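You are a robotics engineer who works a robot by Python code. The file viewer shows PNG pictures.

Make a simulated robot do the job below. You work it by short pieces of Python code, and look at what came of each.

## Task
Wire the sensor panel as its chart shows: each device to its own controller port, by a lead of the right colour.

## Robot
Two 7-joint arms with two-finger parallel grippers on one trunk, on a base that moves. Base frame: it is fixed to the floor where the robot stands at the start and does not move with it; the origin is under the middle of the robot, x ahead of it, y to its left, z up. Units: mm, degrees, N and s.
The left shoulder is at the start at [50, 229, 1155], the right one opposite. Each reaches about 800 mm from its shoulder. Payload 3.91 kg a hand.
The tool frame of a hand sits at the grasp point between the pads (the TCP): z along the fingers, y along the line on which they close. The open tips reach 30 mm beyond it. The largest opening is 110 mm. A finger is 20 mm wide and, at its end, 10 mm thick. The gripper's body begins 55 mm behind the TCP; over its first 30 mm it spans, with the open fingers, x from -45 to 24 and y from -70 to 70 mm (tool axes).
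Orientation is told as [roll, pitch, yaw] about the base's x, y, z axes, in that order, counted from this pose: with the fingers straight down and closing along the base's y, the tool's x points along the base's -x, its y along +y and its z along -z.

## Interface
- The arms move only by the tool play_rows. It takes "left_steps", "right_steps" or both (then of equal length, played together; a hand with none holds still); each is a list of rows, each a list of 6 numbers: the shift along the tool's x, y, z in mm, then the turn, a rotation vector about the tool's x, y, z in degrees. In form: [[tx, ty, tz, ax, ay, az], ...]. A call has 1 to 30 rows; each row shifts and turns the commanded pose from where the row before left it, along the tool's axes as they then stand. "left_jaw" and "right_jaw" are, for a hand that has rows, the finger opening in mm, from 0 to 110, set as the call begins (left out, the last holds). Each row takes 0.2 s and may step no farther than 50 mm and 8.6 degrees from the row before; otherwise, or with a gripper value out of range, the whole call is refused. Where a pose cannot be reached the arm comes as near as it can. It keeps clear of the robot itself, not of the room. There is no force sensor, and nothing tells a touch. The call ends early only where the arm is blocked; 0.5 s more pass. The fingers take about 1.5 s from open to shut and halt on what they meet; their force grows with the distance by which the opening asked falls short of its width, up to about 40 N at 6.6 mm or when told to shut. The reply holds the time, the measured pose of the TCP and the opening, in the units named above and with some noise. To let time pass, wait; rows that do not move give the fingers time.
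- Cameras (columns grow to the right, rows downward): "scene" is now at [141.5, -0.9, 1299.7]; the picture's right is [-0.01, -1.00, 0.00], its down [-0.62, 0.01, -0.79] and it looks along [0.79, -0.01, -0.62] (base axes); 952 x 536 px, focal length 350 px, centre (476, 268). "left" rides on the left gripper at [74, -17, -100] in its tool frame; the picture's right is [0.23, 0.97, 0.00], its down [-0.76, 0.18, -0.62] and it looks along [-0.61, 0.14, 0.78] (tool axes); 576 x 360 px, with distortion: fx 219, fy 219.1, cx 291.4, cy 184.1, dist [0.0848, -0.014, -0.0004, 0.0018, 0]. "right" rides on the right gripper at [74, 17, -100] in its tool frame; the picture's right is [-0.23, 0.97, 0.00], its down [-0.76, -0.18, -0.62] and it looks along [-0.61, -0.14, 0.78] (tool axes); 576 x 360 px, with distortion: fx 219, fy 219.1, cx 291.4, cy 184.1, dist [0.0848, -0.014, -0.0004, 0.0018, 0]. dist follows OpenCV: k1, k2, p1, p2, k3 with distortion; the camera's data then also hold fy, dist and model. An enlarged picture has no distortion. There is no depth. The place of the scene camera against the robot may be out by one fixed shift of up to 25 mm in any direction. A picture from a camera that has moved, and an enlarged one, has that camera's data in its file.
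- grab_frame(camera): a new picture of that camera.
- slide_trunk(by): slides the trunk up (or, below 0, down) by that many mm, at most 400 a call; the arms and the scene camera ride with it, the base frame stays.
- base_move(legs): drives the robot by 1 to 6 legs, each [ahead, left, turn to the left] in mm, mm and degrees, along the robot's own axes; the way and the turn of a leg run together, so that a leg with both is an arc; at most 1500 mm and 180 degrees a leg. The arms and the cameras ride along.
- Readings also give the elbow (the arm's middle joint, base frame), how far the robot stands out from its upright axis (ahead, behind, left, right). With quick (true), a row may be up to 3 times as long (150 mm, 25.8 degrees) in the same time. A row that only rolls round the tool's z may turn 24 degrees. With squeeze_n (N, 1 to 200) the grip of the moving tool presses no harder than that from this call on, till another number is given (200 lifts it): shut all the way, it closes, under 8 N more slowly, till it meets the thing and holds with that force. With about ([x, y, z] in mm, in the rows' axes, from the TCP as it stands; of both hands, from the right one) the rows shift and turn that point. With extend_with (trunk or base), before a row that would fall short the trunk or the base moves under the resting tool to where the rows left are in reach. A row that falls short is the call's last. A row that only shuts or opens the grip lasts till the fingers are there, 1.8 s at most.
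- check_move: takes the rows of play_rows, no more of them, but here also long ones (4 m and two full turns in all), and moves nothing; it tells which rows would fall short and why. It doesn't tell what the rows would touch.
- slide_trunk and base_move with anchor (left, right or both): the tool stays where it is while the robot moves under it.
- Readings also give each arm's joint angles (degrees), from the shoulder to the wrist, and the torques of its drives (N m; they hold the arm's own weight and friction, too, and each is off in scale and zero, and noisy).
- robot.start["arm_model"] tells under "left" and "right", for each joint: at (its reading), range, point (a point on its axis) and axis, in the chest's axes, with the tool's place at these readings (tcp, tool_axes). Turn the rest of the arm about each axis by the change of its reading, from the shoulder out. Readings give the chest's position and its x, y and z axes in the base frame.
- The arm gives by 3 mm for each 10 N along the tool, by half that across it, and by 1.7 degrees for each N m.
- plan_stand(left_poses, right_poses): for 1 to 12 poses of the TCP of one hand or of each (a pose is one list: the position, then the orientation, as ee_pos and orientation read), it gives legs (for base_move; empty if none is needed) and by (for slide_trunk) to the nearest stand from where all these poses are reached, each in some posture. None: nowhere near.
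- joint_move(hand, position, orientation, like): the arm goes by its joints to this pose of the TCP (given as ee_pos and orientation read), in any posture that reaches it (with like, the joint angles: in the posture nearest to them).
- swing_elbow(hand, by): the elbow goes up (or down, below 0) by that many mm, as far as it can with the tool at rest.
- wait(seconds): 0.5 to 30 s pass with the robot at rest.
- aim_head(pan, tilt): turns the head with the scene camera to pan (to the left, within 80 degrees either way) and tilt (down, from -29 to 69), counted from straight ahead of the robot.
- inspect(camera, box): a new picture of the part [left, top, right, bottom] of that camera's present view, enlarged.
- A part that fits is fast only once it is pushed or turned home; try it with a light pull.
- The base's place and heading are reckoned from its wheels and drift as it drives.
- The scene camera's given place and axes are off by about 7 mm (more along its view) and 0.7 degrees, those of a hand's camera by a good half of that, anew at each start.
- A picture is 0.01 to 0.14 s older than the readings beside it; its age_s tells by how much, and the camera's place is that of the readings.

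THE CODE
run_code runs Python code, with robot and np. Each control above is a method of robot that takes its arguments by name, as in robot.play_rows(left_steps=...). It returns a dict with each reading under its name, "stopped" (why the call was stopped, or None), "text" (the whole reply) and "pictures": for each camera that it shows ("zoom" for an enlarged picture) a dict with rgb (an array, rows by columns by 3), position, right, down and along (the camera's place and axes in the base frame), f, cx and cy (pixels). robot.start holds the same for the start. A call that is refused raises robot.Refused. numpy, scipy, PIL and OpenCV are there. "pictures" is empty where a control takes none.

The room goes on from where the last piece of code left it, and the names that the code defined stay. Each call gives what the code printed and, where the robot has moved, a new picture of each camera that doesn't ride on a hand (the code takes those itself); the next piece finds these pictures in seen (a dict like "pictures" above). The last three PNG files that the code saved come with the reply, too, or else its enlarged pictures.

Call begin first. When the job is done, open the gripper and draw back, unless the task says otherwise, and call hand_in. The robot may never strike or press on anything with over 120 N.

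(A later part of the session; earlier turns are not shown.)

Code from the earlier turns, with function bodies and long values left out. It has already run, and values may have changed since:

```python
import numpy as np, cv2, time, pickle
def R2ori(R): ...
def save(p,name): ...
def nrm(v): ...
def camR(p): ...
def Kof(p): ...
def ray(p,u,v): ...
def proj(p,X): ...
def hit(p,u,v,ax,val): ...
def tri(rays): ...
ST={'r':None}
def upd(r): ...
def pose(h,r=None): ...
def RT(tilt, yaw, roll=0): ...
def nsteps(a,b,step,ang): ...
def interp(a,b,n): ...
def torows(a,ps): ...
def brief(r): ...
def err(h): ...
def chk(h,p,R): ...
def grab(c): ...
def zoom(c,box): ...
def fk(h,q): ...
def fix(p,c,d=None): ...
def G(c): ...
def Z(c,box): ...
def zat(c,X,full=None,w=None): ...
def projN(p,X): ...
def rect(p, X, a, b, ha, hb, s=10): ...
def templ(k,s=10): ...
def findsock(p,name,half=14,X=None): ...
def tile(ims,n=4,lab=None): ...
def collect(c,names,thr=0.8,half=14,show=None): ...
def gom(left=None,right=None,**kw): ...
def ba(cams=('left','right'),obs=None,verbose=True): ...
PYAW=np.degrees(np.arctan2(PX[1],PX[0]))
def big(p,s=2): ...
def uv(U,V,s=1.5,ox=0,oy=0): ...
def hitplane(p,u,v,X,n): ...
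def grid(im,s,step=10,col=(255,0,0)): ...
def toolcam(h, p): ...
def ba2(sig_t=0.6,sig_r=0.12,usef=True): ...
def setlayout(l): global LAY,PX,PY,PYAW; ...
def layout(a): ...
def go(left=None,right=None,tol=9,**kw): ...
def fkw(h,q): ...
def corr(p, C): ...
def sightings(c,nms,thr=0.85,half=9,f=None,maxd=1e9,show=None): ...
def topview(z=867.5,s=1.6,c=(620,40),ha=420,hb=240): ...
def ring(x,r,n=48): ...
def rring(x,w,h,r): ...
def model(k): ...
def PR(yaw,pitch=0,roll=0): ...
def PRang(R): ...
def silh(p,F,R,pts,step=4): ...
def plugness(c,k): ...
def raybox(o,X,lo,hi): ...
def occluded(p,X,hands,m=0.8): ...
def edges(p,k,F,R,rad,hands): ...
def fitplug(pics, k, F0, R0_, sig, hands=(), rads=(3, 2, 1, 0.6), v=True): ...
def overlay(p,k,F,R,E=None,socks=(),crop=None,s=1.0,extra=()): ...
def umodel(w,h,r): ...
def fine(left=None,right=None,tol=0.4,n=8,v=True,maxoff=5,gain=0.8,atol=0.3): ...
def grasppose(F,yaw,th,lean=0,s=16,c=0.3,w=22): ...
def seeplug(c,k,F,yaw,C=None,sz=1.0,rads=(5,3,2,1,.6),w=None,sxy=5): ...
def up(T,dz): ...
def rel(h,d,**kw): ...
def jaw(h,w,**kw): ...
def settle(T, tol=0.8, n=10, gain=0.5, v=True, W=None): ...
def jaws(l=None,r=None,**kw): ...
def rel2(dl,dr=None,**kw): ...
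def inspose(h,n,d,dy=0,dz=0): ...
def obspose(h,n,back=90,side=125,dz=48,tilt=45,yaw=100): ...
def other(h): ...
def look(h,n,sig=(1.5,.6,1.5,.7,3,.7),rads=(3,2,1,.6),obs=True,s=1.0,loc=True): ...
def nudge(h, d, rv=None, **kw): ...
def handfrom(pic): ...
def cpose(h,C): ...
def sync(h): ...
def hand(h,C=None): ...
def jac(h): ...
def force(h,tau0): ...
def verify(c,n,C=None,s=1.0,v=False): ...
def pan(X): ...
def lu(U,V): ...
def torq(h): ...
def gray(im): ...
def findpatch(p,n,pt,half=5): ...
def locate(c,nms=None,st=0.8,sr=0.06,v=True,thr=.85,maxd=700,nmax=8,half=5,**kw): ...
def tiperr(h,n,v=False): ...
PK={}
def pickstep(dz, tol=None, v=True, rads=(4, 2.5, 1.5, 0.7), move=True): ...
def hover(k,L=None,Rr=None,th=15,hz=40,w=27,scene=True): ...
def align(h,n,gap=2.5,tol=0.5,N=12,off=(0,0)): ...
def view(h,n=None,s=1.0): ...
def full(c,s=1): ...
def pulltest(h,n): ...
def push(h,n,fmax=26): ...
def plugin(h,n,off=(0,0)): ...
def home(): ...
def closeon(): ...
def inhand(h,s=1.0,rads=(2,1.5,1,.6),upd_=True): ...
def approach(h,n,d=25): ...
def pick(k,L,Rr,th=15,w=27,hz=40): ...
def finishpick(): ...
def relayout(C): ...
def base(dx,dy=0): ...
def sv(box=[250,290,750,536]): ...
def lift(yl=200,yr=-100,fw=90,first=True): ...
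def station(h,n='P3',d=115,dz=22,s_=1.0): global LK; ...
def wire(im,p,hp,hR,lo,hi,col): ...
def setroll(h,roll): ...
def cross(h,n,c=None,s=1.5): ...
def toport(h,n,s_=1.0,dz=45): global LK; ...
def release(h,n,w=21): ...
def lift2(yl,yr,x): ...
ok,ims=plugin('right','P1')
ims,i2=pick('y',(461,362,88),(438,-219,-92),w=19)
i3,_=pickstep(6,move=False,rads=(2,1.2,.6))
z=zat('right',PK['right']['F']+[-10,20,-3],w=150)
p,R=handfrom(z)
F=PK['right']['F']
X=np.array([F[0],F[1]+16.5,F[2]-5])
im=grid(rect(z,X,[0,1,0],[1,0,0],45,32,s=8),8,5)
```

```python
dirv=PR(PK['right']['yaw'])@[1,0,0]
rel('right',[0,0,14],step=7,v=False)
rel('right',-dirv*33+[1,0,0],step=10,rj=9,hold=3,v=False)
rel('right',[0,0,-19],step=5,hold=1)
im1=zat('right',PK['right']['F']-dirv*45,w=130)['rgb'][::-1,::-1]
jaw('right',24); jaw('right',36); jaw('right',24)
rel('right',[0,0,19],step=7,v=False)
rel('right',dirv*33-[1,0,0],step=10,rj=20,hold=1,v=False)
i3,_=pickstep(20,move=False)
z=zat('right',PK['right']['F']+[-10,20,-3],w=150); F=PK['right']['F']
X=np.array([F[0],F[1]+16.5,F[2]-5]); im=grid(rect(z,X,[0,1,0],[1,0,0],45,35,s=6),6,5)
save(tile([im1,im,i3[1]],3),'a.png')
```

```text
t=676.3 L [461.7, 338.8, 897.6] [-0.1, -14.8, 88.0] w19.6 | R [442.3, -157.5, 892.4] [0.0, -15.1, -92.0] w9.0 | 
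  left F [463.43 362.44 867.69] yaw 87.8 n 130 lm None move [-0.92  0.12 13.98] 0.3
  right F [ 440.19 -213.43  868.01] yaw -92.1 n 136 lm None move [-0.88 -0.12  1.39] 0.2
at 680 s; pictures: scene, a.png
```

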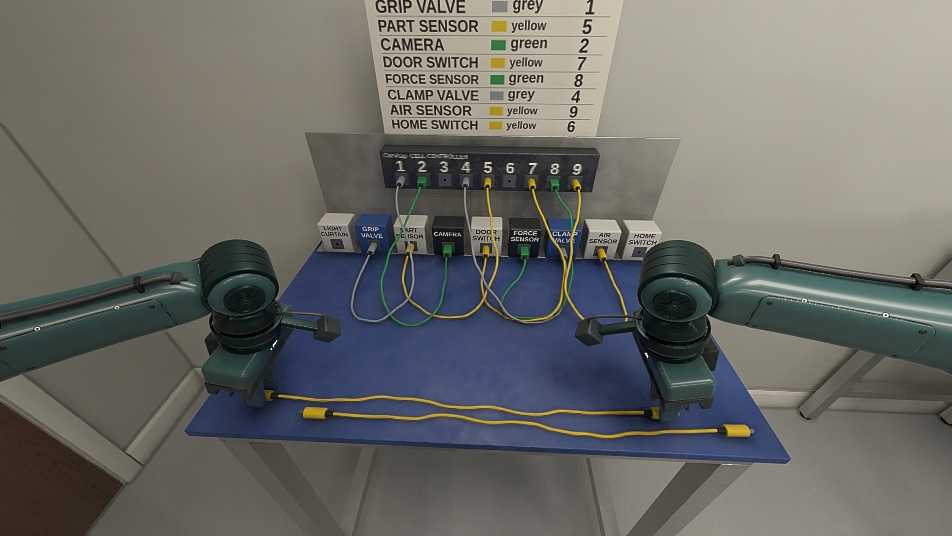

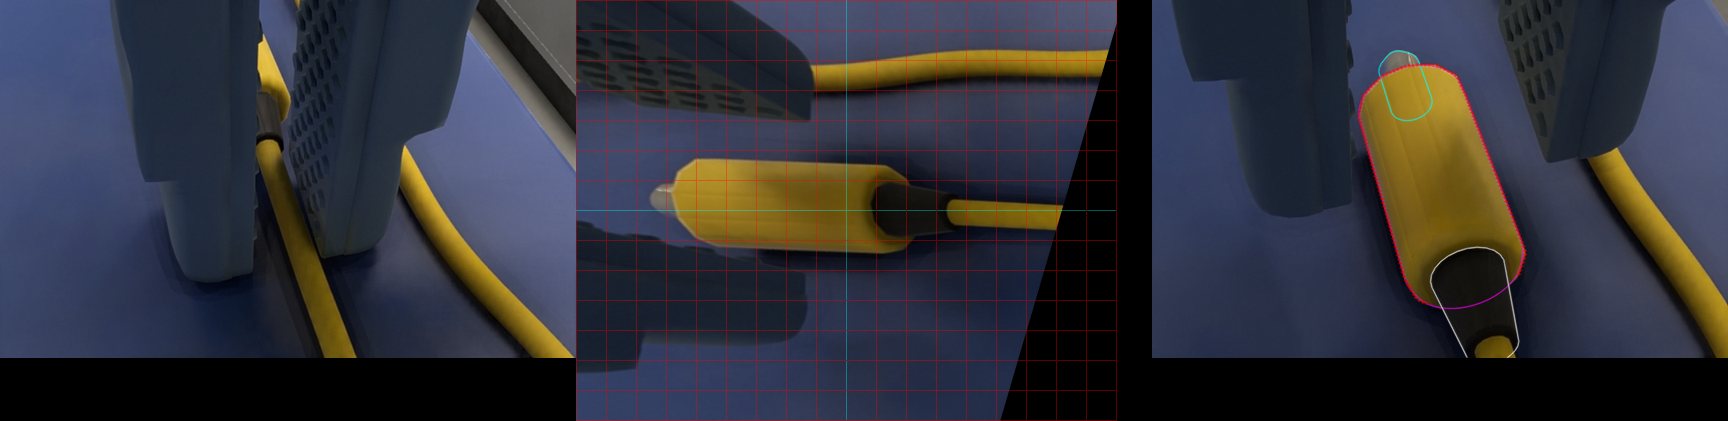

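```python
jaw('right',18)
pickstep(8,rads=(2,1.2,.6)); i3,_=pickstep(0,rads=(2,1.2,.6))
ims=i3+finishpick()
save(tile(ims,2),'a.png')
```

```text
left F [463.36 362.43 867.75] yaw 87.8 n 129 lm None move [-0.87  0.11  2.13] 0.3
  right F [ 440.13 -213.44  868.03] yaw -92.1 n 129 lm None move [ -0.94  -0.   -10.71] 0.1
  left F [462.68 360.4  867.08] yaw 88.0 n 131 lm None move [ 0.75 -1.26 -8.83] 0.4
  right F [ 439.45 -212.58  866.37] yaw -92.1 n 121 lm None move [-0.4   1.04 -8.15] 0.1
  left F [461.99 361.52 866.91] yaw 88.0 n 131 lm None move [ 0.84  0.3  -0.18] 0.3
  right F [ 439.67 -211.88  867.5 ] yaw -92.0 n 94 lm None move [ 1.45 -0.48 -1.11] 0.1
  left F [461.97 361.63 866.91] yaw 88.0 n 128 lm None move [ 0.86  0.42 -0.35] 0.3
  right F [ 440.52 -213.68  867.37] yaw -91.9 n 109 lm None move [-0.31 -0.57  0.54] 0.2
t=684.0 L [461.3, 337.8, 891.1] [0.3, -14.7, 88.0] w12.6 | R [441.3, -188.8, 892.0] [0.0, -15.1, -92.0] w12.7 | 
 inhand left was [-16.42  -0.1   30.02] now [-16.1   -0.1   29.46] [  0.01 -14.53   0.  ] 79
 inhand right was [-16.61   0.3   29.28] now [-16.35   0.31  29.04] [ -0.18 -14.87  -0.05] 73
at 684 s; pictures: scene, a.png
```

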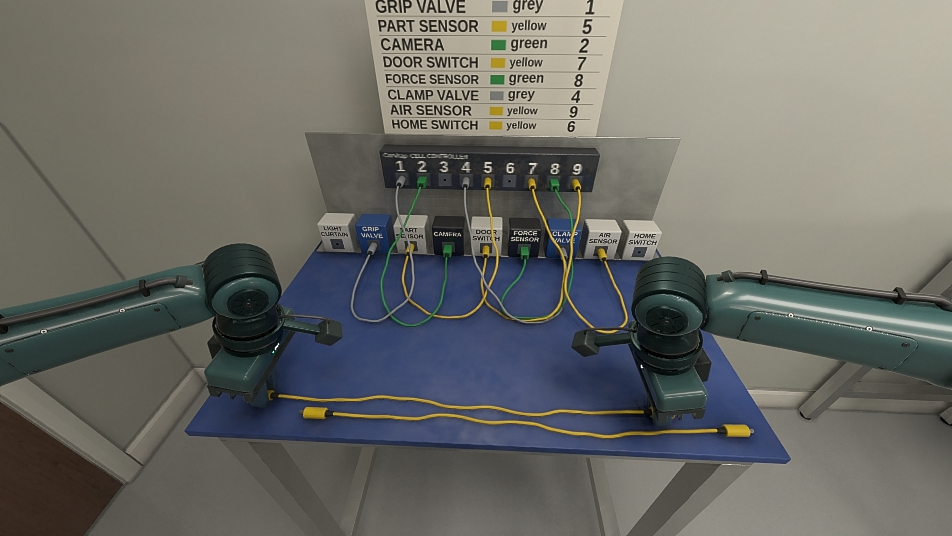

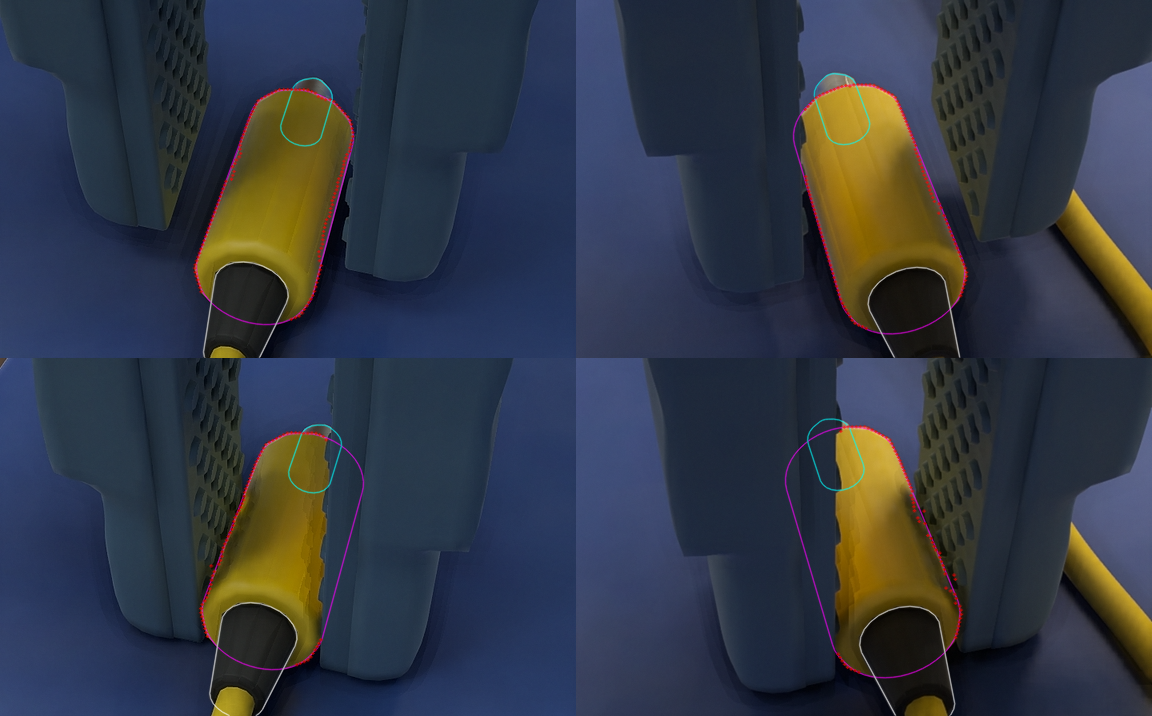

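```python
lift2(230,-50,505)
C=base(176,45)
ims=station('left','P1',s_=1.0)
TI=inspose('left','LC',25)
gom(right=([675,150,1075],RT(20,20)),left=(TI[0]+[-25,0,130],TI[1]),step=20,ang=7,v=False)
approach('left','LC',25)
print(tiperr('left','LC',v=True))
save(tile(ims+[view('left','LC'),full('left')],2),'a.png')
```

```text
t=691.0 L [503.9, 228.8, 1080.9] [0.0, -15.1, -2.4] w12.6 | R [495.4, -50.6, 1081.8] [0.0, -15.2, -2.0] w12.7 | 
t=692.8 L [680.2, 274.7, 1080.8] [0.0, -15.1, -2.3] w12.6 | R [672.1, -4.4, 1081.1] [0.1, -15.0, -2.1] w12.7 |  [215.0, 98.7, 0.5] [1.0, 0.0088, -0.0003]
scene fix (array([-1.18, -2.47,  0.1 ]), array([-0.01,  0.01, -0.13]), (18, array([0.72, 0.34, 0.78]), np.float64(0.08988900543006946)))
layout [798.9   31.51 887.52  -1.99]
t=698.9 L [726.1, 211.4, 1059.4] [0.1, -14.5, -2.2] w12.6 | R [680.6, 86.7, 1077.7] [-0.3, -45.1, 98.7] w12.7 | 
locate left P3 ps cam cam gv gv P6 p6 ds LC lc lc [-0.38  0.03  1.13] sd [0.19 0.21 0.2 ] res max 0.19
locate right P3 p2 p1 ps ps gv gv lc [-0.57  0.41 -0.96] sd [0.31 0.19 0.22] res max 0.14
fit y F [ 749.02  210.22 1035.93] ypr [-1.94  0.21 -0.03] n [77, 29] med 0.08 dx [ 0.04 -0.06 -0.03 -0.   -0.37  0.22]
in tool [-16.15  -0.11  29.41] [  0.24 -14.16   0.06]  tip-socket [-107.04    0.88   23.44] ypr rel [ 0.05  0.21 -0.03]
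t=704.6 L [759.6, 352.6, 913.4] [0.1, -14.0, -2.3] w12.6 | R [676.8, 149.8, 1076.8] [0.0, -19.8, 19.8] w12.7 | 
locate left gv gv ps [-1.08 -0.85  0.79] sd [0.46 0.29 0.31] res max 0.12
   weak fix (3, array([0.46, 0.29, 0.31]), np.float64(0.11708935171007608))
(array([-18.45,  -1.39,   0.18]), array([-0.12,  0.15, -0.19]))
at 705 s; pictures: scene, a.png
```

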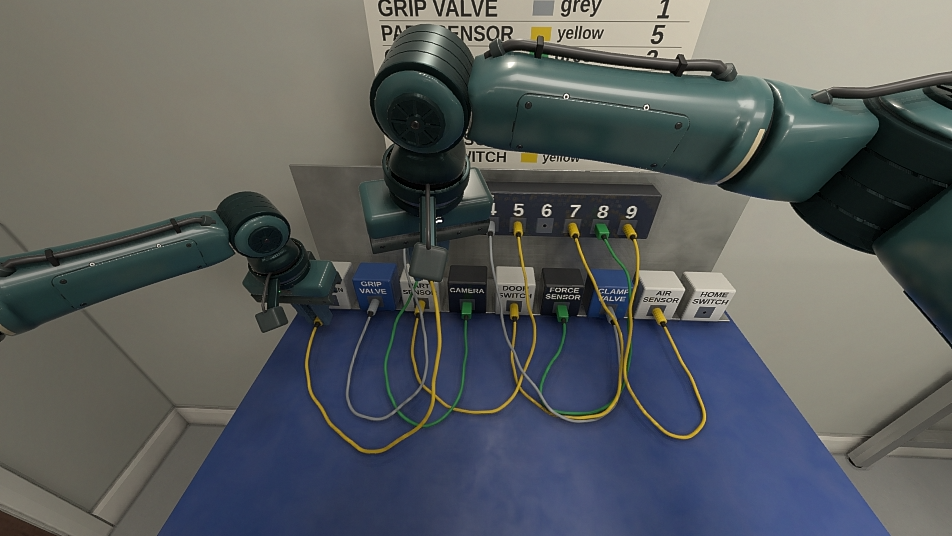

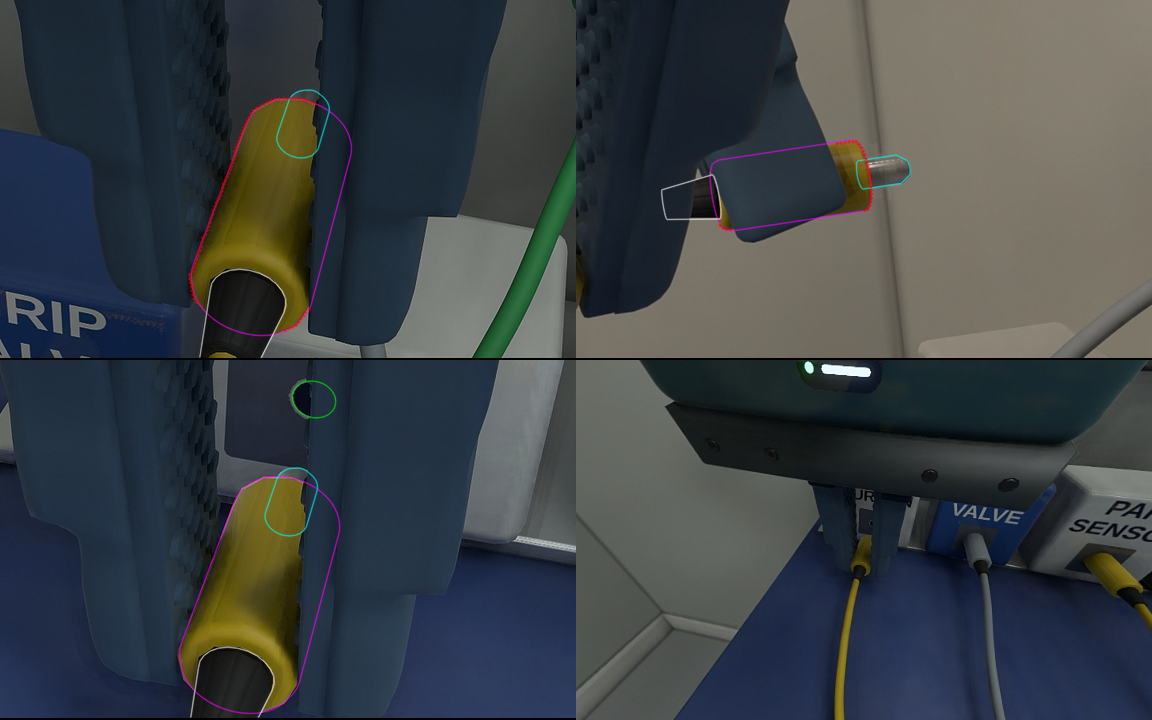

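```python
ok,ims=plugin('left','LC')
ims.append(verify('right','LC') if ok else cross('left','LC',s=1))
save(tile(ims,2),'a.png')
```

```text
weak fix (3, array([0.46, 0.29, 0.31]), np.float64(0.11708152231852133))
  align 0 [-18.45  -1.39   0.18] [-0.04  0.15 -0.19]
   weak fix (1, array([0.68, 0.34, 0.44]), np.float64(0.021868168641108215))
  align 1 [-4.68  1.35  0.  ] [-0.02  0.14 -0.22]
   weak fix (1, array([0.68, 0.34, 0.44]), np.float64(0.021899482174762085))
  align 2 [-4.79  1.17  0.11] [-0.02  0.09 -0.2 ]
   weak fix (1, array([0.72, 0.35, 0.47]), np.float64(0.038308063835742805))
  align 3 [-2.36 -1.   -0.35] [-0.02  0.11 -0.11]
   weak fix (1, array([0.7 , 0.34, 0.46]), np.float64(0.029309404592381762))
  align 4 [-1.45 -0.31 -0.59] [-0.04  0.19 -0.24]
   weak fix (1, array([0.67, 0.34, 0.44]), np.float64(0.022430858464401033))
  align 5 [-2.76  0.66 -0.24] [ 0.01  0.2  -0.17]
   weak fix (1, array([0.67, 0.33, 0.44]), np.float64(0.020675805268672836))
  align 6 [-2.9  -0.2  -0.02] [ 0.02  0.1  -0.19]
   weak fix (1, array([0.67, 0.33, 0.44]), np.float64(0.02068220474428443))
   weak fix (1, array([0.68, 0.34, 0.46]), np.float64(0.026188151367237705))
  push cmd 0.1 [-0.22 -0.23  0.53] F [ 1.  0. -0.]
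   weak fix (1, array([0.67, 0.33, 0.46]), np.float64(0.019870801001305685))
  push cmd 3.1 [ 3.75 -0.65 -0.15] F [5. 0. 0.]
   weak fix (1, array([0.67, 0.34, 0.47]), np.float64(0.03484273730417332))
  push cmd 6.1 [ 3.29 -0.14  0.66] F [ 7.  0. -1.]
   weak fix (1, array([0.67, 0.34, 0.48]), np.float64(0.02292566909060316))
  push cmd 9.1 [ 6.28 -0.78 -0.41] F [11. -0. -1.]
   weak fix (1, array([0.7 , 0.35, 0.5 ]), np.float64(0.03449319793612195))
  push cmd 11.1 [ 7.66 -0.05  0.85] F [ 9. -0. -1.]
   weak fix (1, array([0.7 , 0.35, 0.52]), np.float64(0.038676038133443245))
  push cmd 13.1 [ 9.85 -0.66 -0.28] F [10. -1. -1.]
   weak fix (1, array([0.65, 0.34, 0.48]), np.float64(0.03275140586598985))
  push cmd 15.1 [ 9.87 -0.61 -0.2 ] F [13.  0. -2.]
   weak fix (1, array([0.65, 0.34, 0.46]), np.float64(0.015950945904354304))
  pull 4.5 [ 9.   -0.36  0.39] [-3.3 -0.4  1.3]
 inhand left was [-16.15  -0.11  29.41] now [-16.11  -0.11  29.35] [  0.25 -14.06   0.06] 77
t=719.6 L [741.2, 353.5, 961.6] [0.1, -14.3, -2.2] w21.2 | R [676.3, 148.8, 1077.1] [0.0, -20.0, 19.8] w12.7 | 
verify left LC front face - socket [ 0.48 -0.08  0.03] 92
RESULT LC True
verify right LC front face - socket [ 0.28 -0.1  -0.06] 69
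at 720 s; pictures: scene, a.png
```

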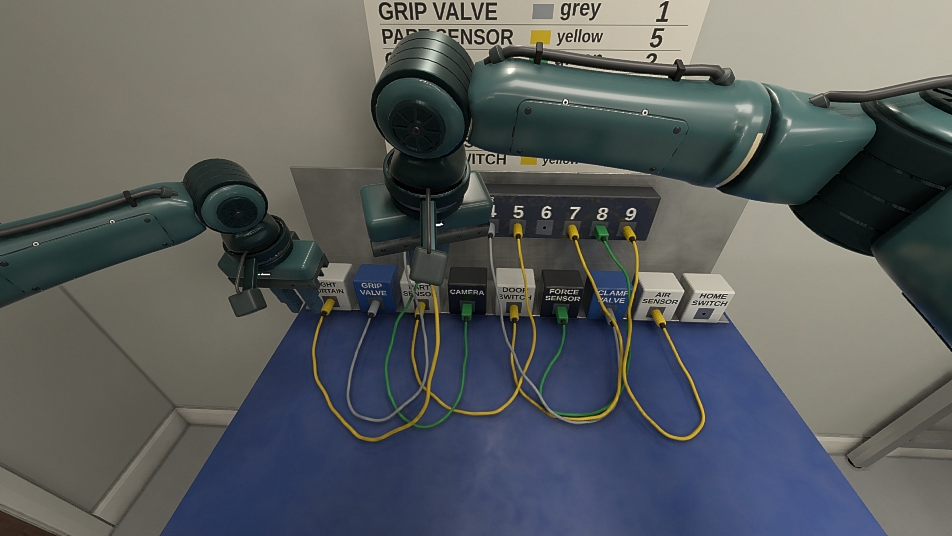

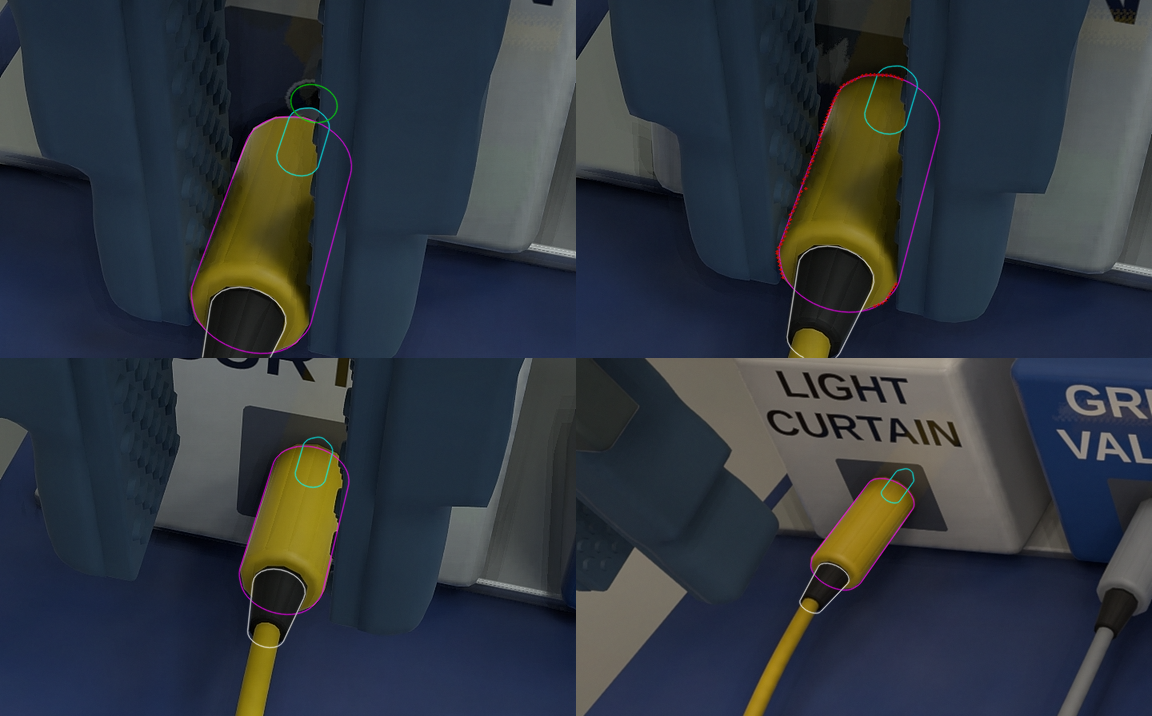

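```python
gom(left=([715,360,1050],RT(20,-10)),right=([690,120,1070],RT(15,PYAW)),step=20,v=False)
print(chk('right',*inspose('right','P3',-10)))
ims=toport('right','P3',1.3)
print(tiperr('right','P3',v=True))
save(tile(ims+[full('right',1.3),full('left',1.3)],2),'a.png')
```

```text
every row is in reach
t=726.3 L [757.3, 246.3, 1057.1] [-0.3, -44.9, -102.0] w10.4 | R [794.6, 121.6, 1035.6] [0.2, -14.8, -1.9] w12.7 | 
locate right P6 cam ps ps ds ds gv gv p8 fs fs cv cv [-1.04 -0.25  0.79] sd [0.17 0.17 0.15] res max 0.17
locate left p1 p2 P3 p3 p4 p5 p6 p7 [-1.08  0.44 -0.35] sd [0.37 0.49 0.27] res max 0.22
fit y F [ 818.87  120.81 1012.43] ypr [-1.33  0.11  0.31] n [72, 28] med 0.08 dx [ 0.13 -0.06 -0.37 -0.   -0.28  0.67]
in tool [-16.39   0.41  29.36] [  0.51 -14.59   0.13]  tip-socket [-34.14   2.04  -0.07] ypr rel [0.66 0.11 0.31]
locate right P6 cam ps ps ds ds gv gv [-0.98 -0.25  0.82] sd [0.19 0.24 0.17] res max 0.17
(array([-34.1 ,   2.04,  -0.08]), array([ 0.31, -0.09,  0.66]))
at 726 s; pictures: scene, a.png
```

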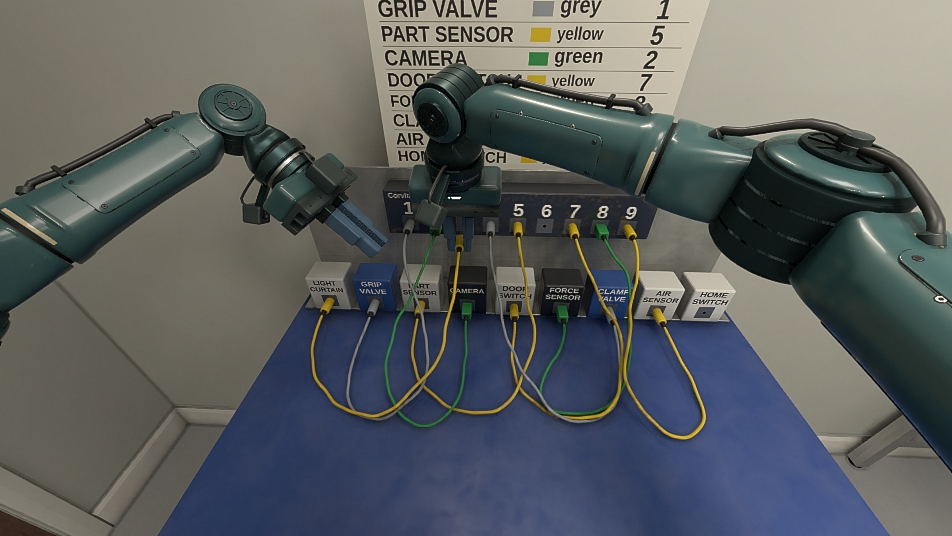

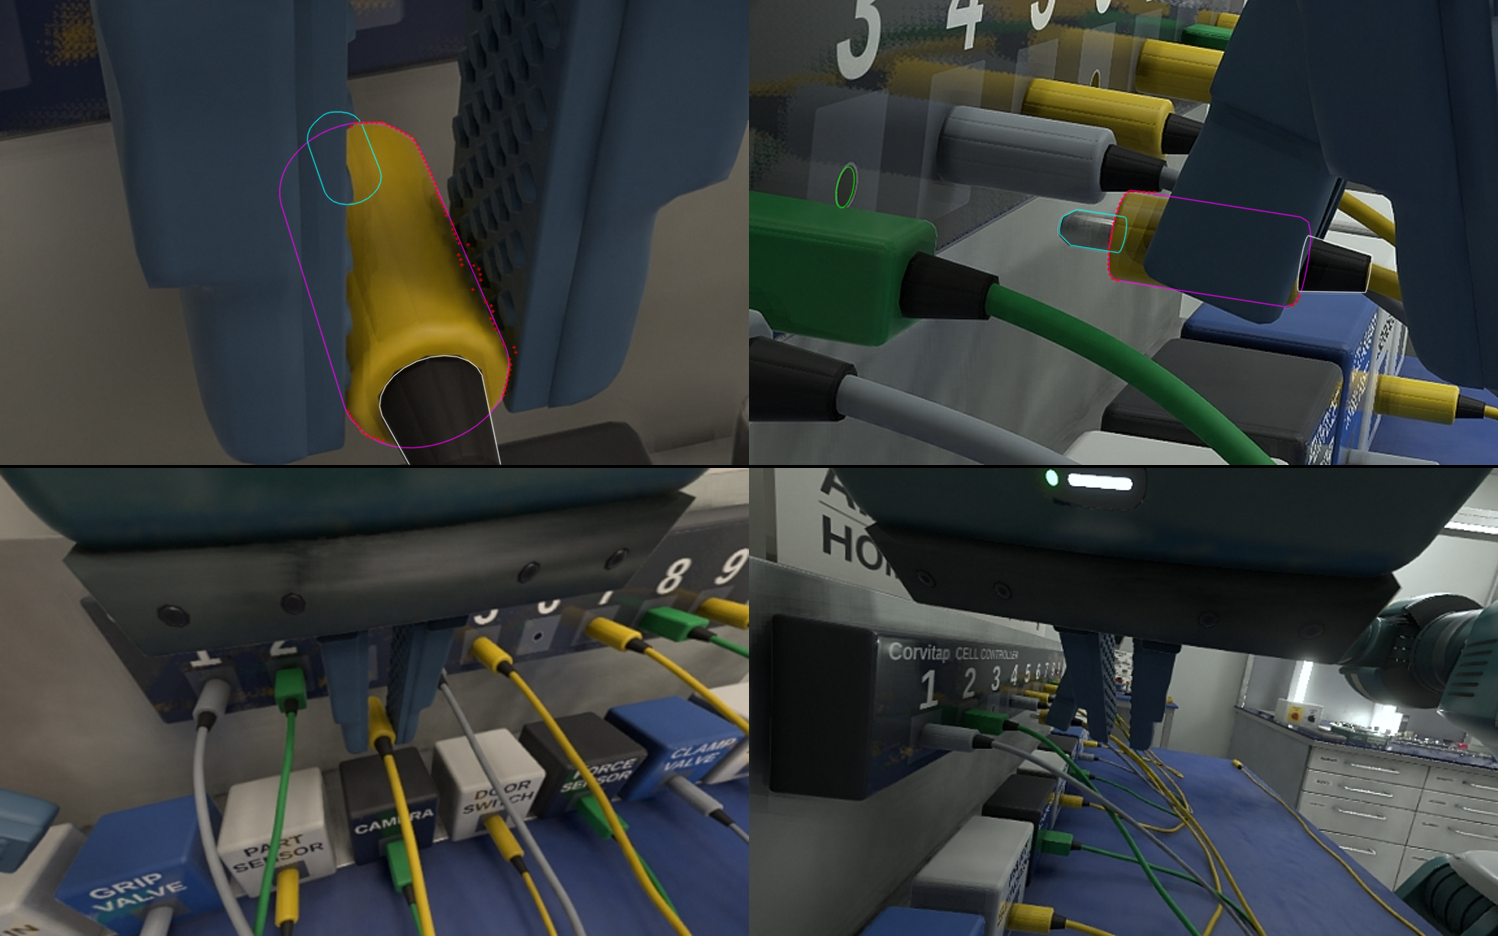

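```python
ok,ims=plugin('right','P3')
ims.append(verify('left','P3') if ok else cross('right','P3',s=1))
save(tile(ims,2),'a.png')
```

```text
align 0 [-34.1    2.04  -0.08] [ 0.09 -0.09  0.66]
  align 1 [-7.93  0.47 -0.27] [ 0.12 -0.03  0.21]
  align 2 [-4.37 -0.8  -0.16] [ 0.12 -0.16  0.27]
  align 3 [-3.29 -0.76  0.67] [ 0.12 -0.07  0.2 ]
  align 4 [-2.39  0.44  0.72] [ 0.11 -0.22  0.24]
  align 5 [-1.38  0.18  0.76] [ 0.12 -0.18  0.24]
  align 6 [-2.27  0.41 -0.45] [ 0.11 -0.2   0.23]
  push cmd 0.7 [-0.08  0.27  0.25] F [ 2.  2. -1.]
  push cmd 3.7 [1.71 0.2  0.32] F [ 3.  2. -2.]
  push cmd 6.7 [3.59 0.22 0.27] F [ 6.  1. -3.]
  push cmd 9.7 [4.91 0.2  0.31] F [10.  3. -3.]
  push cmd 11.7 [8.   0.21 0.25] F [ 8.  3. -1.]
  push cmd 13.7 [8.86 0.18 0.32] F [10.  3. -1.]
  push cmd 15.7 [8.91 0.21 0.28] F [16.  5. -1.]
  pull 2.5 [8.92 0.14 0.39] [-3.3 -2.  -2.9]
 inhand right was [-16.39   0.41  29.36] now [-16.34   0.39  29.33] [  0.46 -14.55   0.12] 67
t=740.9 L [757.6, 247.2, 1056.5] [-0.3, -44.9, -101.8] w10.4 | R [788.9, 118.8, 1086.2] [0.3, -14.8, -2.4] w21.3 | 
verify right P3 front face - socket [ 0.15 -0.06  0.04] 46
RESULT P3 True
verify left P3 front face - socket [ 0.07 -0.03  0.06] 68
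at 741 s; pictures: scene, a.png
```

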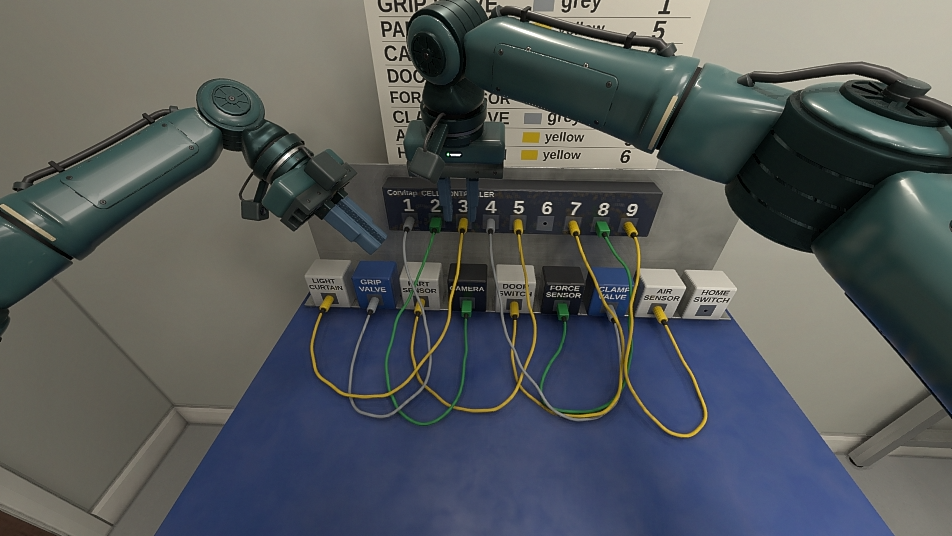

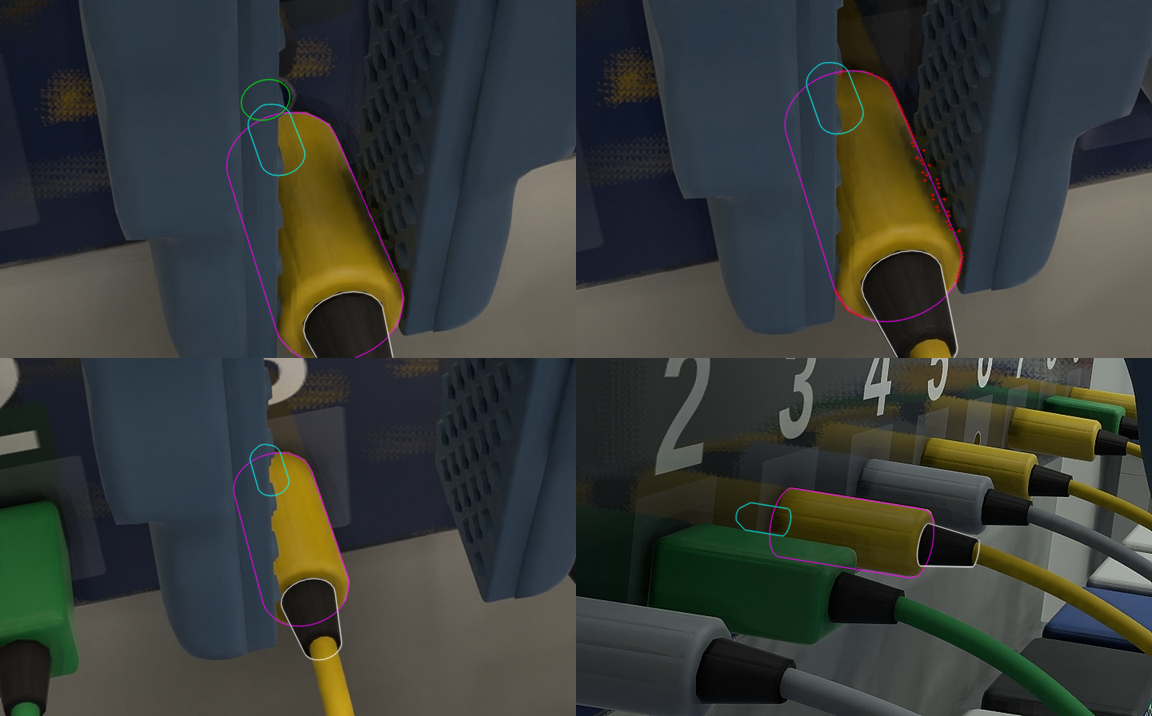

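```python
gom(right=([720,40,1110],RT(20,0)),left=([710,360,1090],RT(30,-50)),step=25,v=False)
gom(left=([660,410,1080],RT(20,0)),right=([660,-220,1080],RT(20,0)),step=30,lj=27,rj=27,v=False)
C=base(-190,-85)
ims,i2=pick('y',(434,281,88),(416,-300,-92),w=26)
i3,_=pickstep(0)
ims+=i3+finishpick()
print(ST['r']['left_joint angles'],ST['r']['right_joint angles'])
save(tile(ims,2),'a.png')
```

```text
t=747.1 L [468.1, 326.1, 1081.1] [0.0, -19.7, -0.6] w27.5 | R [468.0, -305.7, 1078.8] [-0.1, -19.9, -0.4] w26.5 |  [28.8, 15.1, 0.2] [1.0, 0.0033, 0.0005]
scene fix None
fit y F [435.24 279.72 867.42] ypr [88.11  0.01  0.  ] n [84] med 0.07 dx [-1.24 -1.31  0.01  0.   -0.01  0.11]
fit y F [ 417.49 -296.19  867.42] ypr [-89.86   0.01  -0.  ] n [90] med 0.06 dx [-3.85  0.83  0.01 -0.   -0.01  2.14]
every row is in reach every row is in reach
t=753.1 L [437.2, 257.2, 930.0] [0.4, -15.2, 87.8] w26.5 | R [419.8, -272.4, 933.3] [0.0, -14.6, -89.3] w26.5 | 
  left F [434.87 278.89 868.  ] yaw 88.3 n 126 lm None move [ -0.98  -2.07 -22.98] 0.4
  right F [ 417.84 -295.9   867.8 ] yaw -90.0 n 133 lm None move [ -2.48   1.11 -26.49] 0.6
  left F [435.24 280.4  867.82] yaw 88.1 n 129 lm None move [  1.14   0.6  -14.86] 0.3
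  right F [ 417.88 -295.62  867.15] yaw -89.9 n 136 lm None move [  0.79  -1.51 -14.6 ] 0.2
  left F [434.89 279.71 867.97] yaw 88.2 n 131 lm None move [ 0.1   0.91 -1.24] 0.3
  right F [ 418.52 -295.16  867.82] yaw -90.1 n 141 lm None move [-0.66  0.28 -0.91] 0.2
  left F [435.97 279.05 867.51] yaw 88.2 n 132 lm None move [ 0.2  -0.19 -0.04] 0.3
  right F [ 418.5  -295.09  867.85] yaw -90.1 n 142 lm None move [-0.48  0.35 -0.89] 0.3
t=756.9 L [435.1, 256.9, 892.5] [0.3, -15.0, 87.9] w12.7 | R [417.3, -272.0, 892.9] [0.0, -15.1, -89.9] w12.4 | 
 inhand left was [-15.71  -0.1   29.65] now [-15.58  -0.13  29.32] [  0.01 -14.88   0.  ] 79
 inhand right was [-15.24   0.3   30.48] now [-14.76   0.38  29.98] [  0.3  -15.14   0.08] 69
[77.9, 49.0, -91.1, 113.3, 72.0, -97.3, 152.6] [79.5, 59.5, -93.5, 117.8, 71.6, -94.6, 149.7]
at 757 s; pictures: scene, a.png
```

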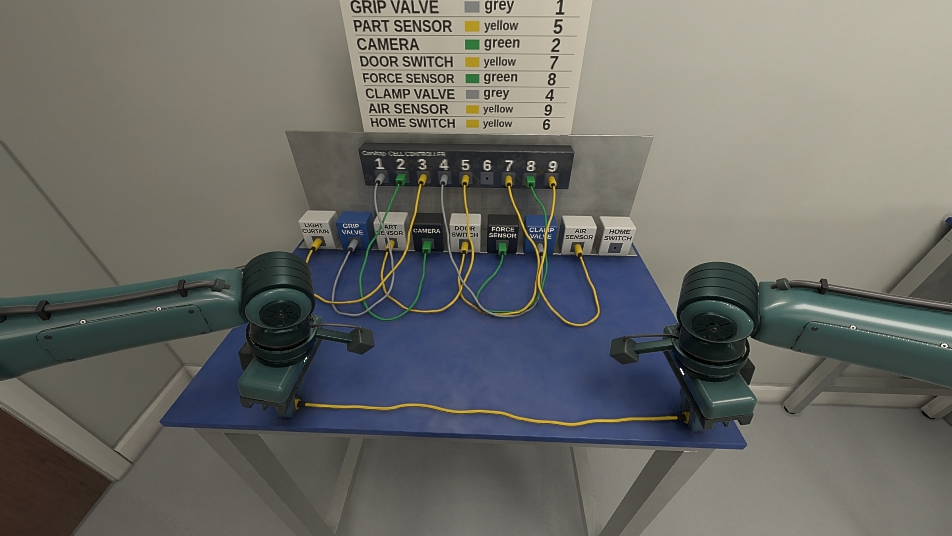

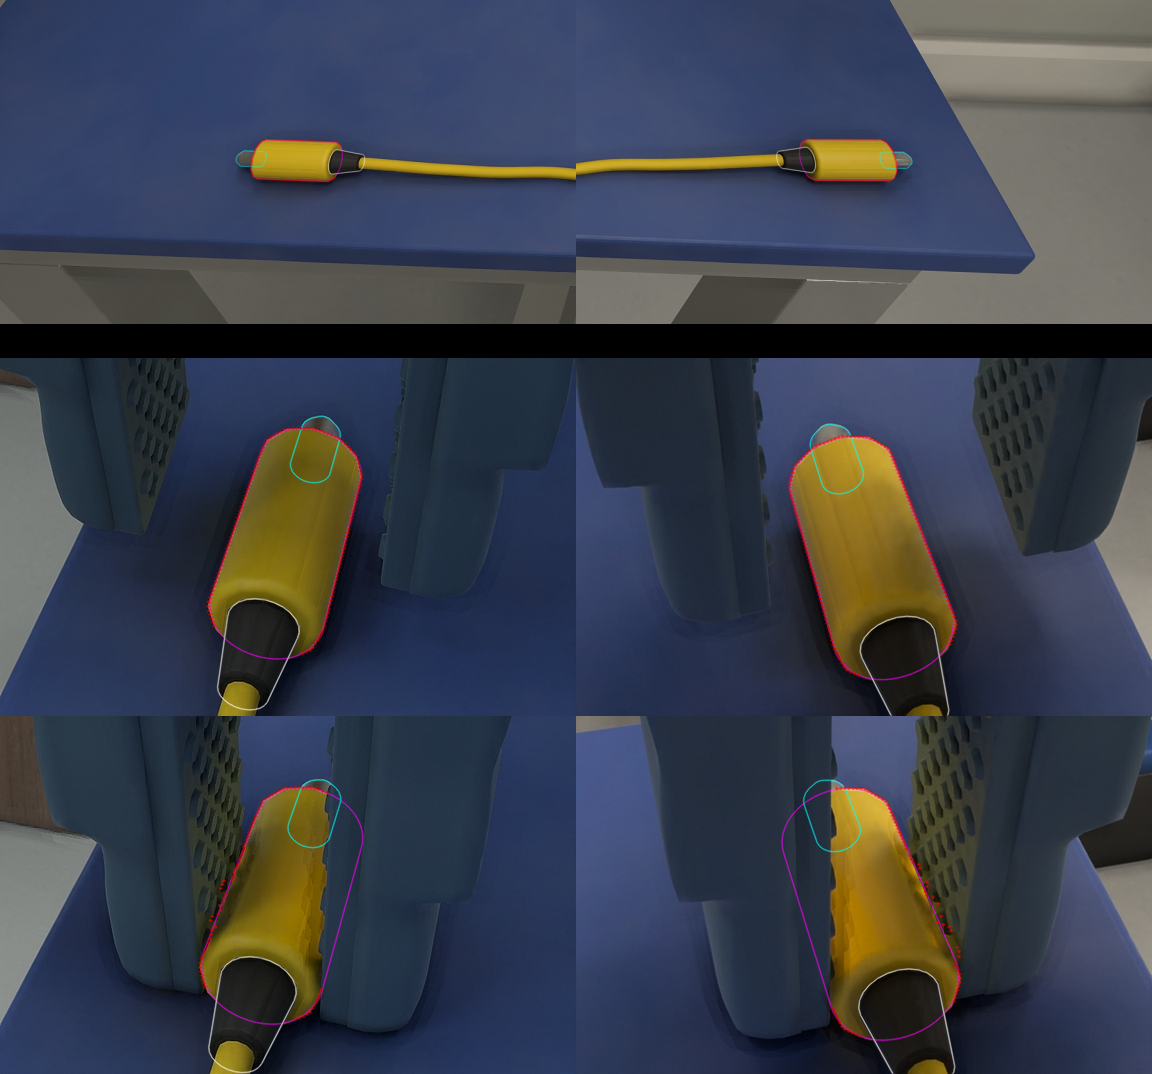

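```python
lift2(130,-160,490)
C=base(192,-15)
ims=station('right','P9',s_=1.0)
setroll('right',14)
TI=inspose('right','HS',25)
gom(left=([670,-60,1075],RT(20,-20)),right=(TI[0]+[-25,0,130],TI[1]),step=20,ang=7,v=False)
approach('right','HS',25)
print(tiperr('right','HS',v=True))
save(tile(ims+[view('right','HS'),full('right')],2),'a.png')
```

```text
t=763.8 L [488.8, 129.5, 1078.3] [-0.2, -15.4, -2.1] w12.7 | R [482.3, -157.1, 1080.2] [-0.2, -15.0, -2.2] w12.4 | 
t=765.6 L [678.7, 117.4, 1078.4] [-0.1, -15.3, -1.7] w12.7 | R [671.1, -171.0, 1082.2] [-0.2, -15.0, -2.2] w12.4 |  [213.3, -0.2, 0.4] [1.0, 0.0058, -0.0005]
scene fix (array([-0.17, -2.23,  0.09]), array([-0.01,  0.01, -0.08]), (22, array([0.68, 0.32, 0.71]), np.float64(0.1113979184344535)))
layout [799.07  34.39 887.52  -1.91]
t=772.0 L [678.1, -11.3, 1080.4] [0.0, -45.4, -101.8] w12.7 | R [715.8, -139.5, 1057.6] [-0.2, -15.0, -2.2] w12.4 | 
locate right P6 cv cv p5 fs as as ds ds HS hs hs [-0.1  -0.02  0.01] sd [0.2  0.24 0.19] res max 0.13
locate left p7 p8 p9 cv cv as HS hs [ 0.71 -0.84  0.43] sd [0.31 0.24 0.23] res max 0.25
fit y F [ 738.27 -139.58 1033.66] ypr [-1.95 -0.11 -0.11] n [73, 30] med 0.06 dx [-0.06  0.11  0.08  0.01 -0.08  0.05]
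in tool [-14.73   0.5   29.87] [  0.35 -15.06   0.1 ]  tip-socket [-105.97    0.09   21.12] ypr rel [-0.04 -0.11 -0.11]
t=778.8 L [668.7, -61.9, 1074.0] [0.5, -20.1, -20.4] w12.7 | R [741.3, -290.8, 910.2] [14.3, -14.8, -6.3] w12.4 | 
locate right as as cv [0.08 0.23 0.65] sd [0.44 0.3  0.29] res max 0.06
(array([-13.92,   0.14,  -1.16]), array([-0.08, -0.27, -0.42]))
at 779 s; pictures: scene, a.png
```

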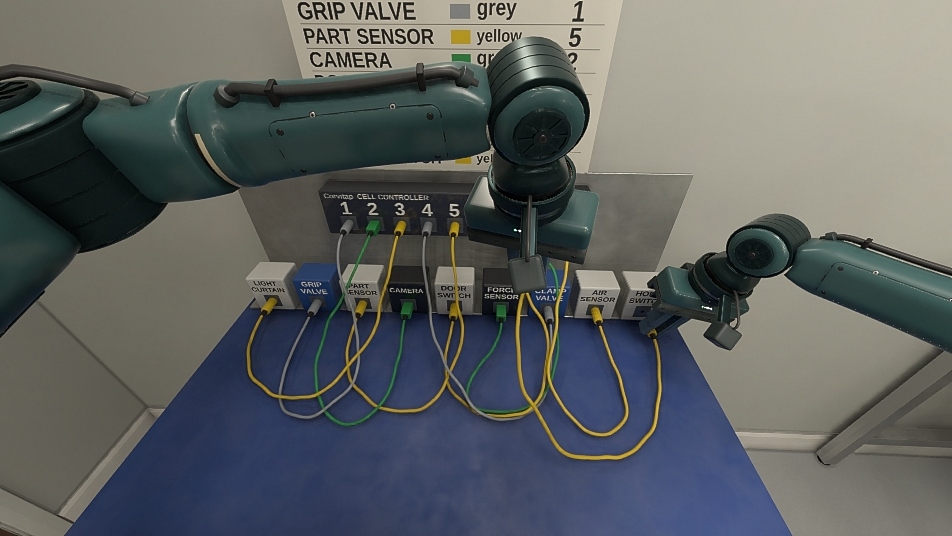

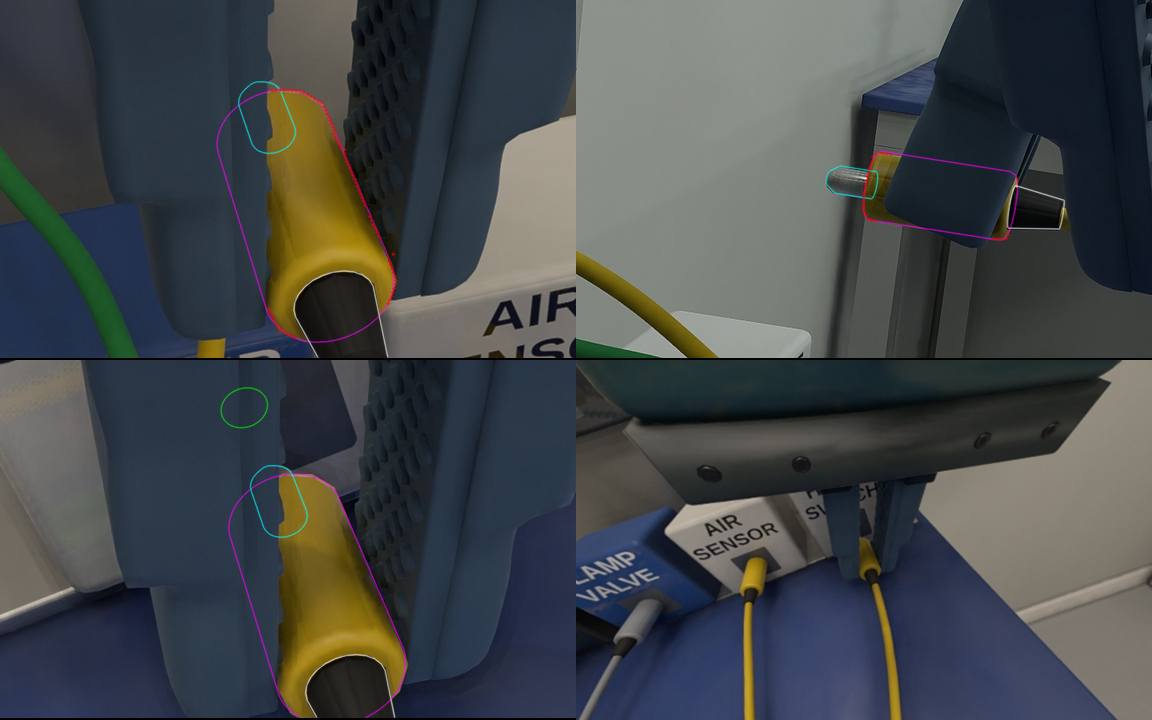

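```python
ok,ims=plugin('right','HS')
ims.append(verify('left','HS') if ok else cross('right','HS',s=1))
save(tile(ims,2),'a.png')
```

```text
align 0 [-13.92   0.14  -1.16] [-0.03 -0.27 -0.42]
  align 1 [-4.21 -0.17  0.65] [-0.05 -0.09 -0.3 ]
  align 2 [-3.02 -0.03 -0.75] [-0.02 -0.1  -0.36]
  align 3 [-3.09  0.09 -0.58] [-0.02 -0.12 -0.34]
  align 4 [-2.54 -0.19  0.51] [-0.02 -0.17 -0.48]
  push cmd 0.5 [0.08 0.58 0.62] F [ 2.  1. -1.]
  push cmd 3.5 [1.02 0.49 0.77] F [2. 0. 1.]
  push cmd 6.5 [2.68 0.52 0.75] F [ 4. -0. -0.]
  push cmd 9.5 [4.13 0.58 0.55] F [ 7.  0. -0.]
  push cmd 11.5 [6.46 0.33 0.73] F [ 8.  1. -1.]
  push cmd 13.5 [8.8  0.57 0.6 ] F [ 8.  1. -1.]
  push cmd 15.5 [8.85 0.65 0.43] F [11.  1. -1.]
  pull 1.5 [8.64 0.46 0.82] [-2.8  1.5  0.2]
 inhand right was [-14.73   0.5   29.87] now [-14.68   0.51  29.76] [  0.27 -14.9  -13.92] 79
t=791.2 L [669.6, -61.4, 1075.2] [0.6, -20.0, -20.4] w12.7 | R [715.2, -299.6, 959.2] [14.6, -14.6, -6.2] w21.4 | 
verify right HS front face - socket [0.23 0.36 0.12] 60
RESULT HS True
verify left HS front face - socket [0.14 0.07 0.  ] 72
at 791 s; pictures: scene, a.png
```

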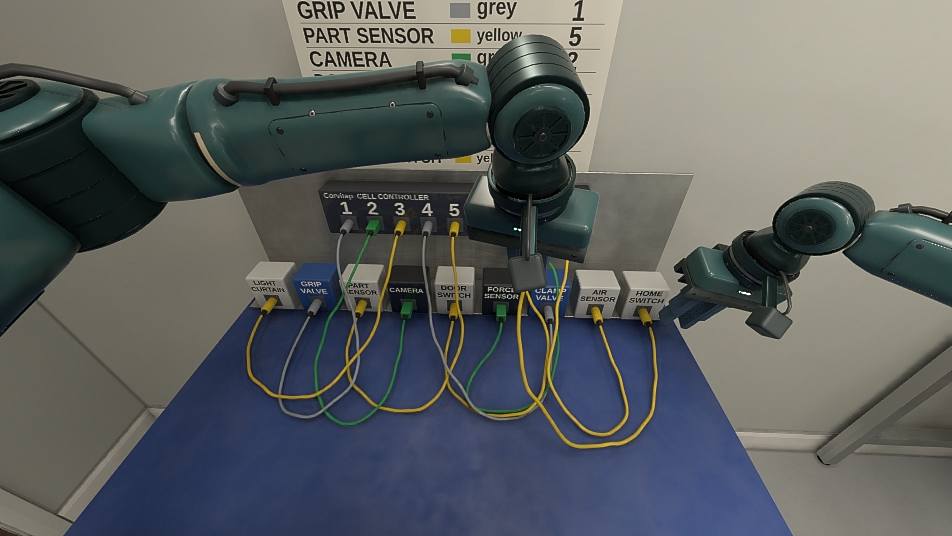

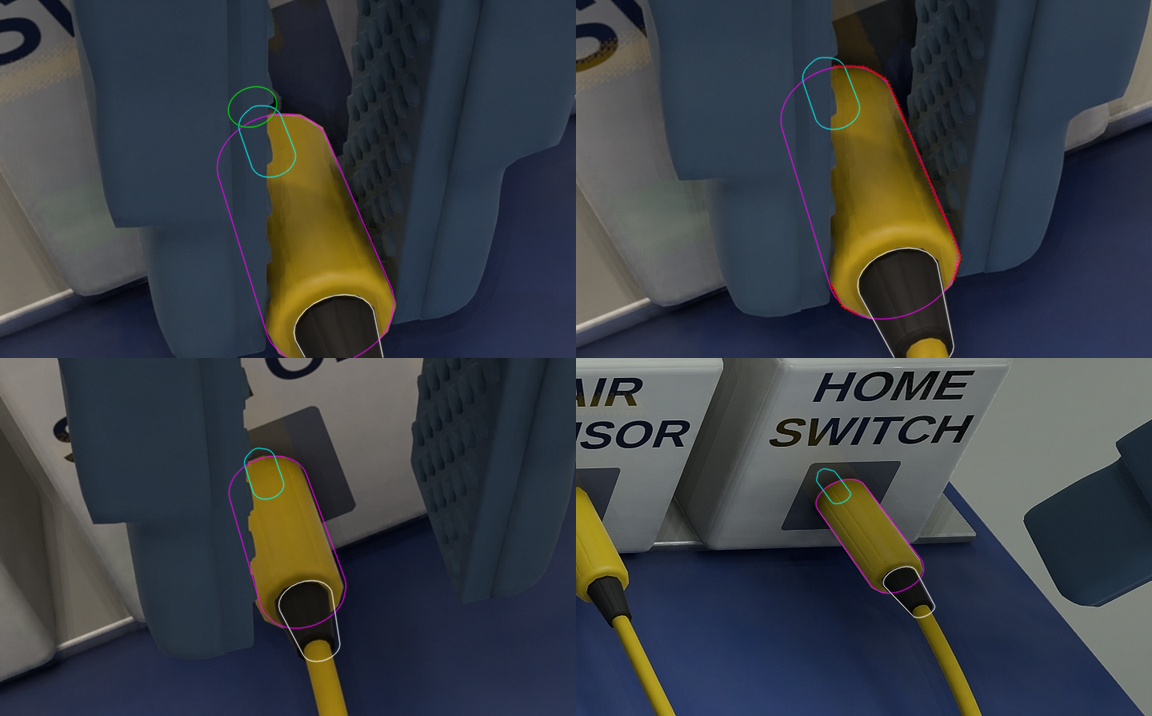

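```python
gom(right=([705,-300,1065],RT(20,10)),left=([690,-10,1070],RT(15,PYAW)),step=20,v=False)
print(chk('left',*inspose('left','P6',-10)))
ims=toport('left','P6',1.3)
print(tiperr('left','P6',v=True))
save(tile(ims+[full('left',1.3),full('right',1.3)],2),'a.png')
```

```text
every row is in reach
t=797.7 L [792.8, -10.4, 1037.7] [0.2, -14.7, -1.5] w12.7 | R [747.7, -131.1, 1059.8] [-0.1, -45.0, 98.1] w10.2 | 
locate left p9 fs fs ds cv cv cam ps gv [ 0.31 -0.34 -0.27] sd [0.2  0.19 0.16] res max 0.05
locate right p9 p8 p7 p6 p5 [-1.29  0.35  1.06] sd [0.42 0.39 0.24] res max 0.05
fit y F [ 815.02  -10.07 1013.02] ypr [-1.61 -0.05  0.1 ] n [79, 29] med 0.05 dx [ 0.03 -0.04 -0.26  0.   -0.22 -0.25]
in tool [-15.55  -0.23  29.52] [ -0.24 -14.66  -0.06]  tip-socket [-33.57   0.14   0.5 ] ypr rel [ 0.29 -0.05  0.1 ]
locate left p9 fs fs ds cv cv cam [ 0.31 -0.37 -0.25] sd [0.21 0.24 0.18] res max 0.05
(array([-33.58,   0.13,   0.52]), array([0.11, 0.05, 0.3 ]))
at 798 s; pictures: scene, a.png
```

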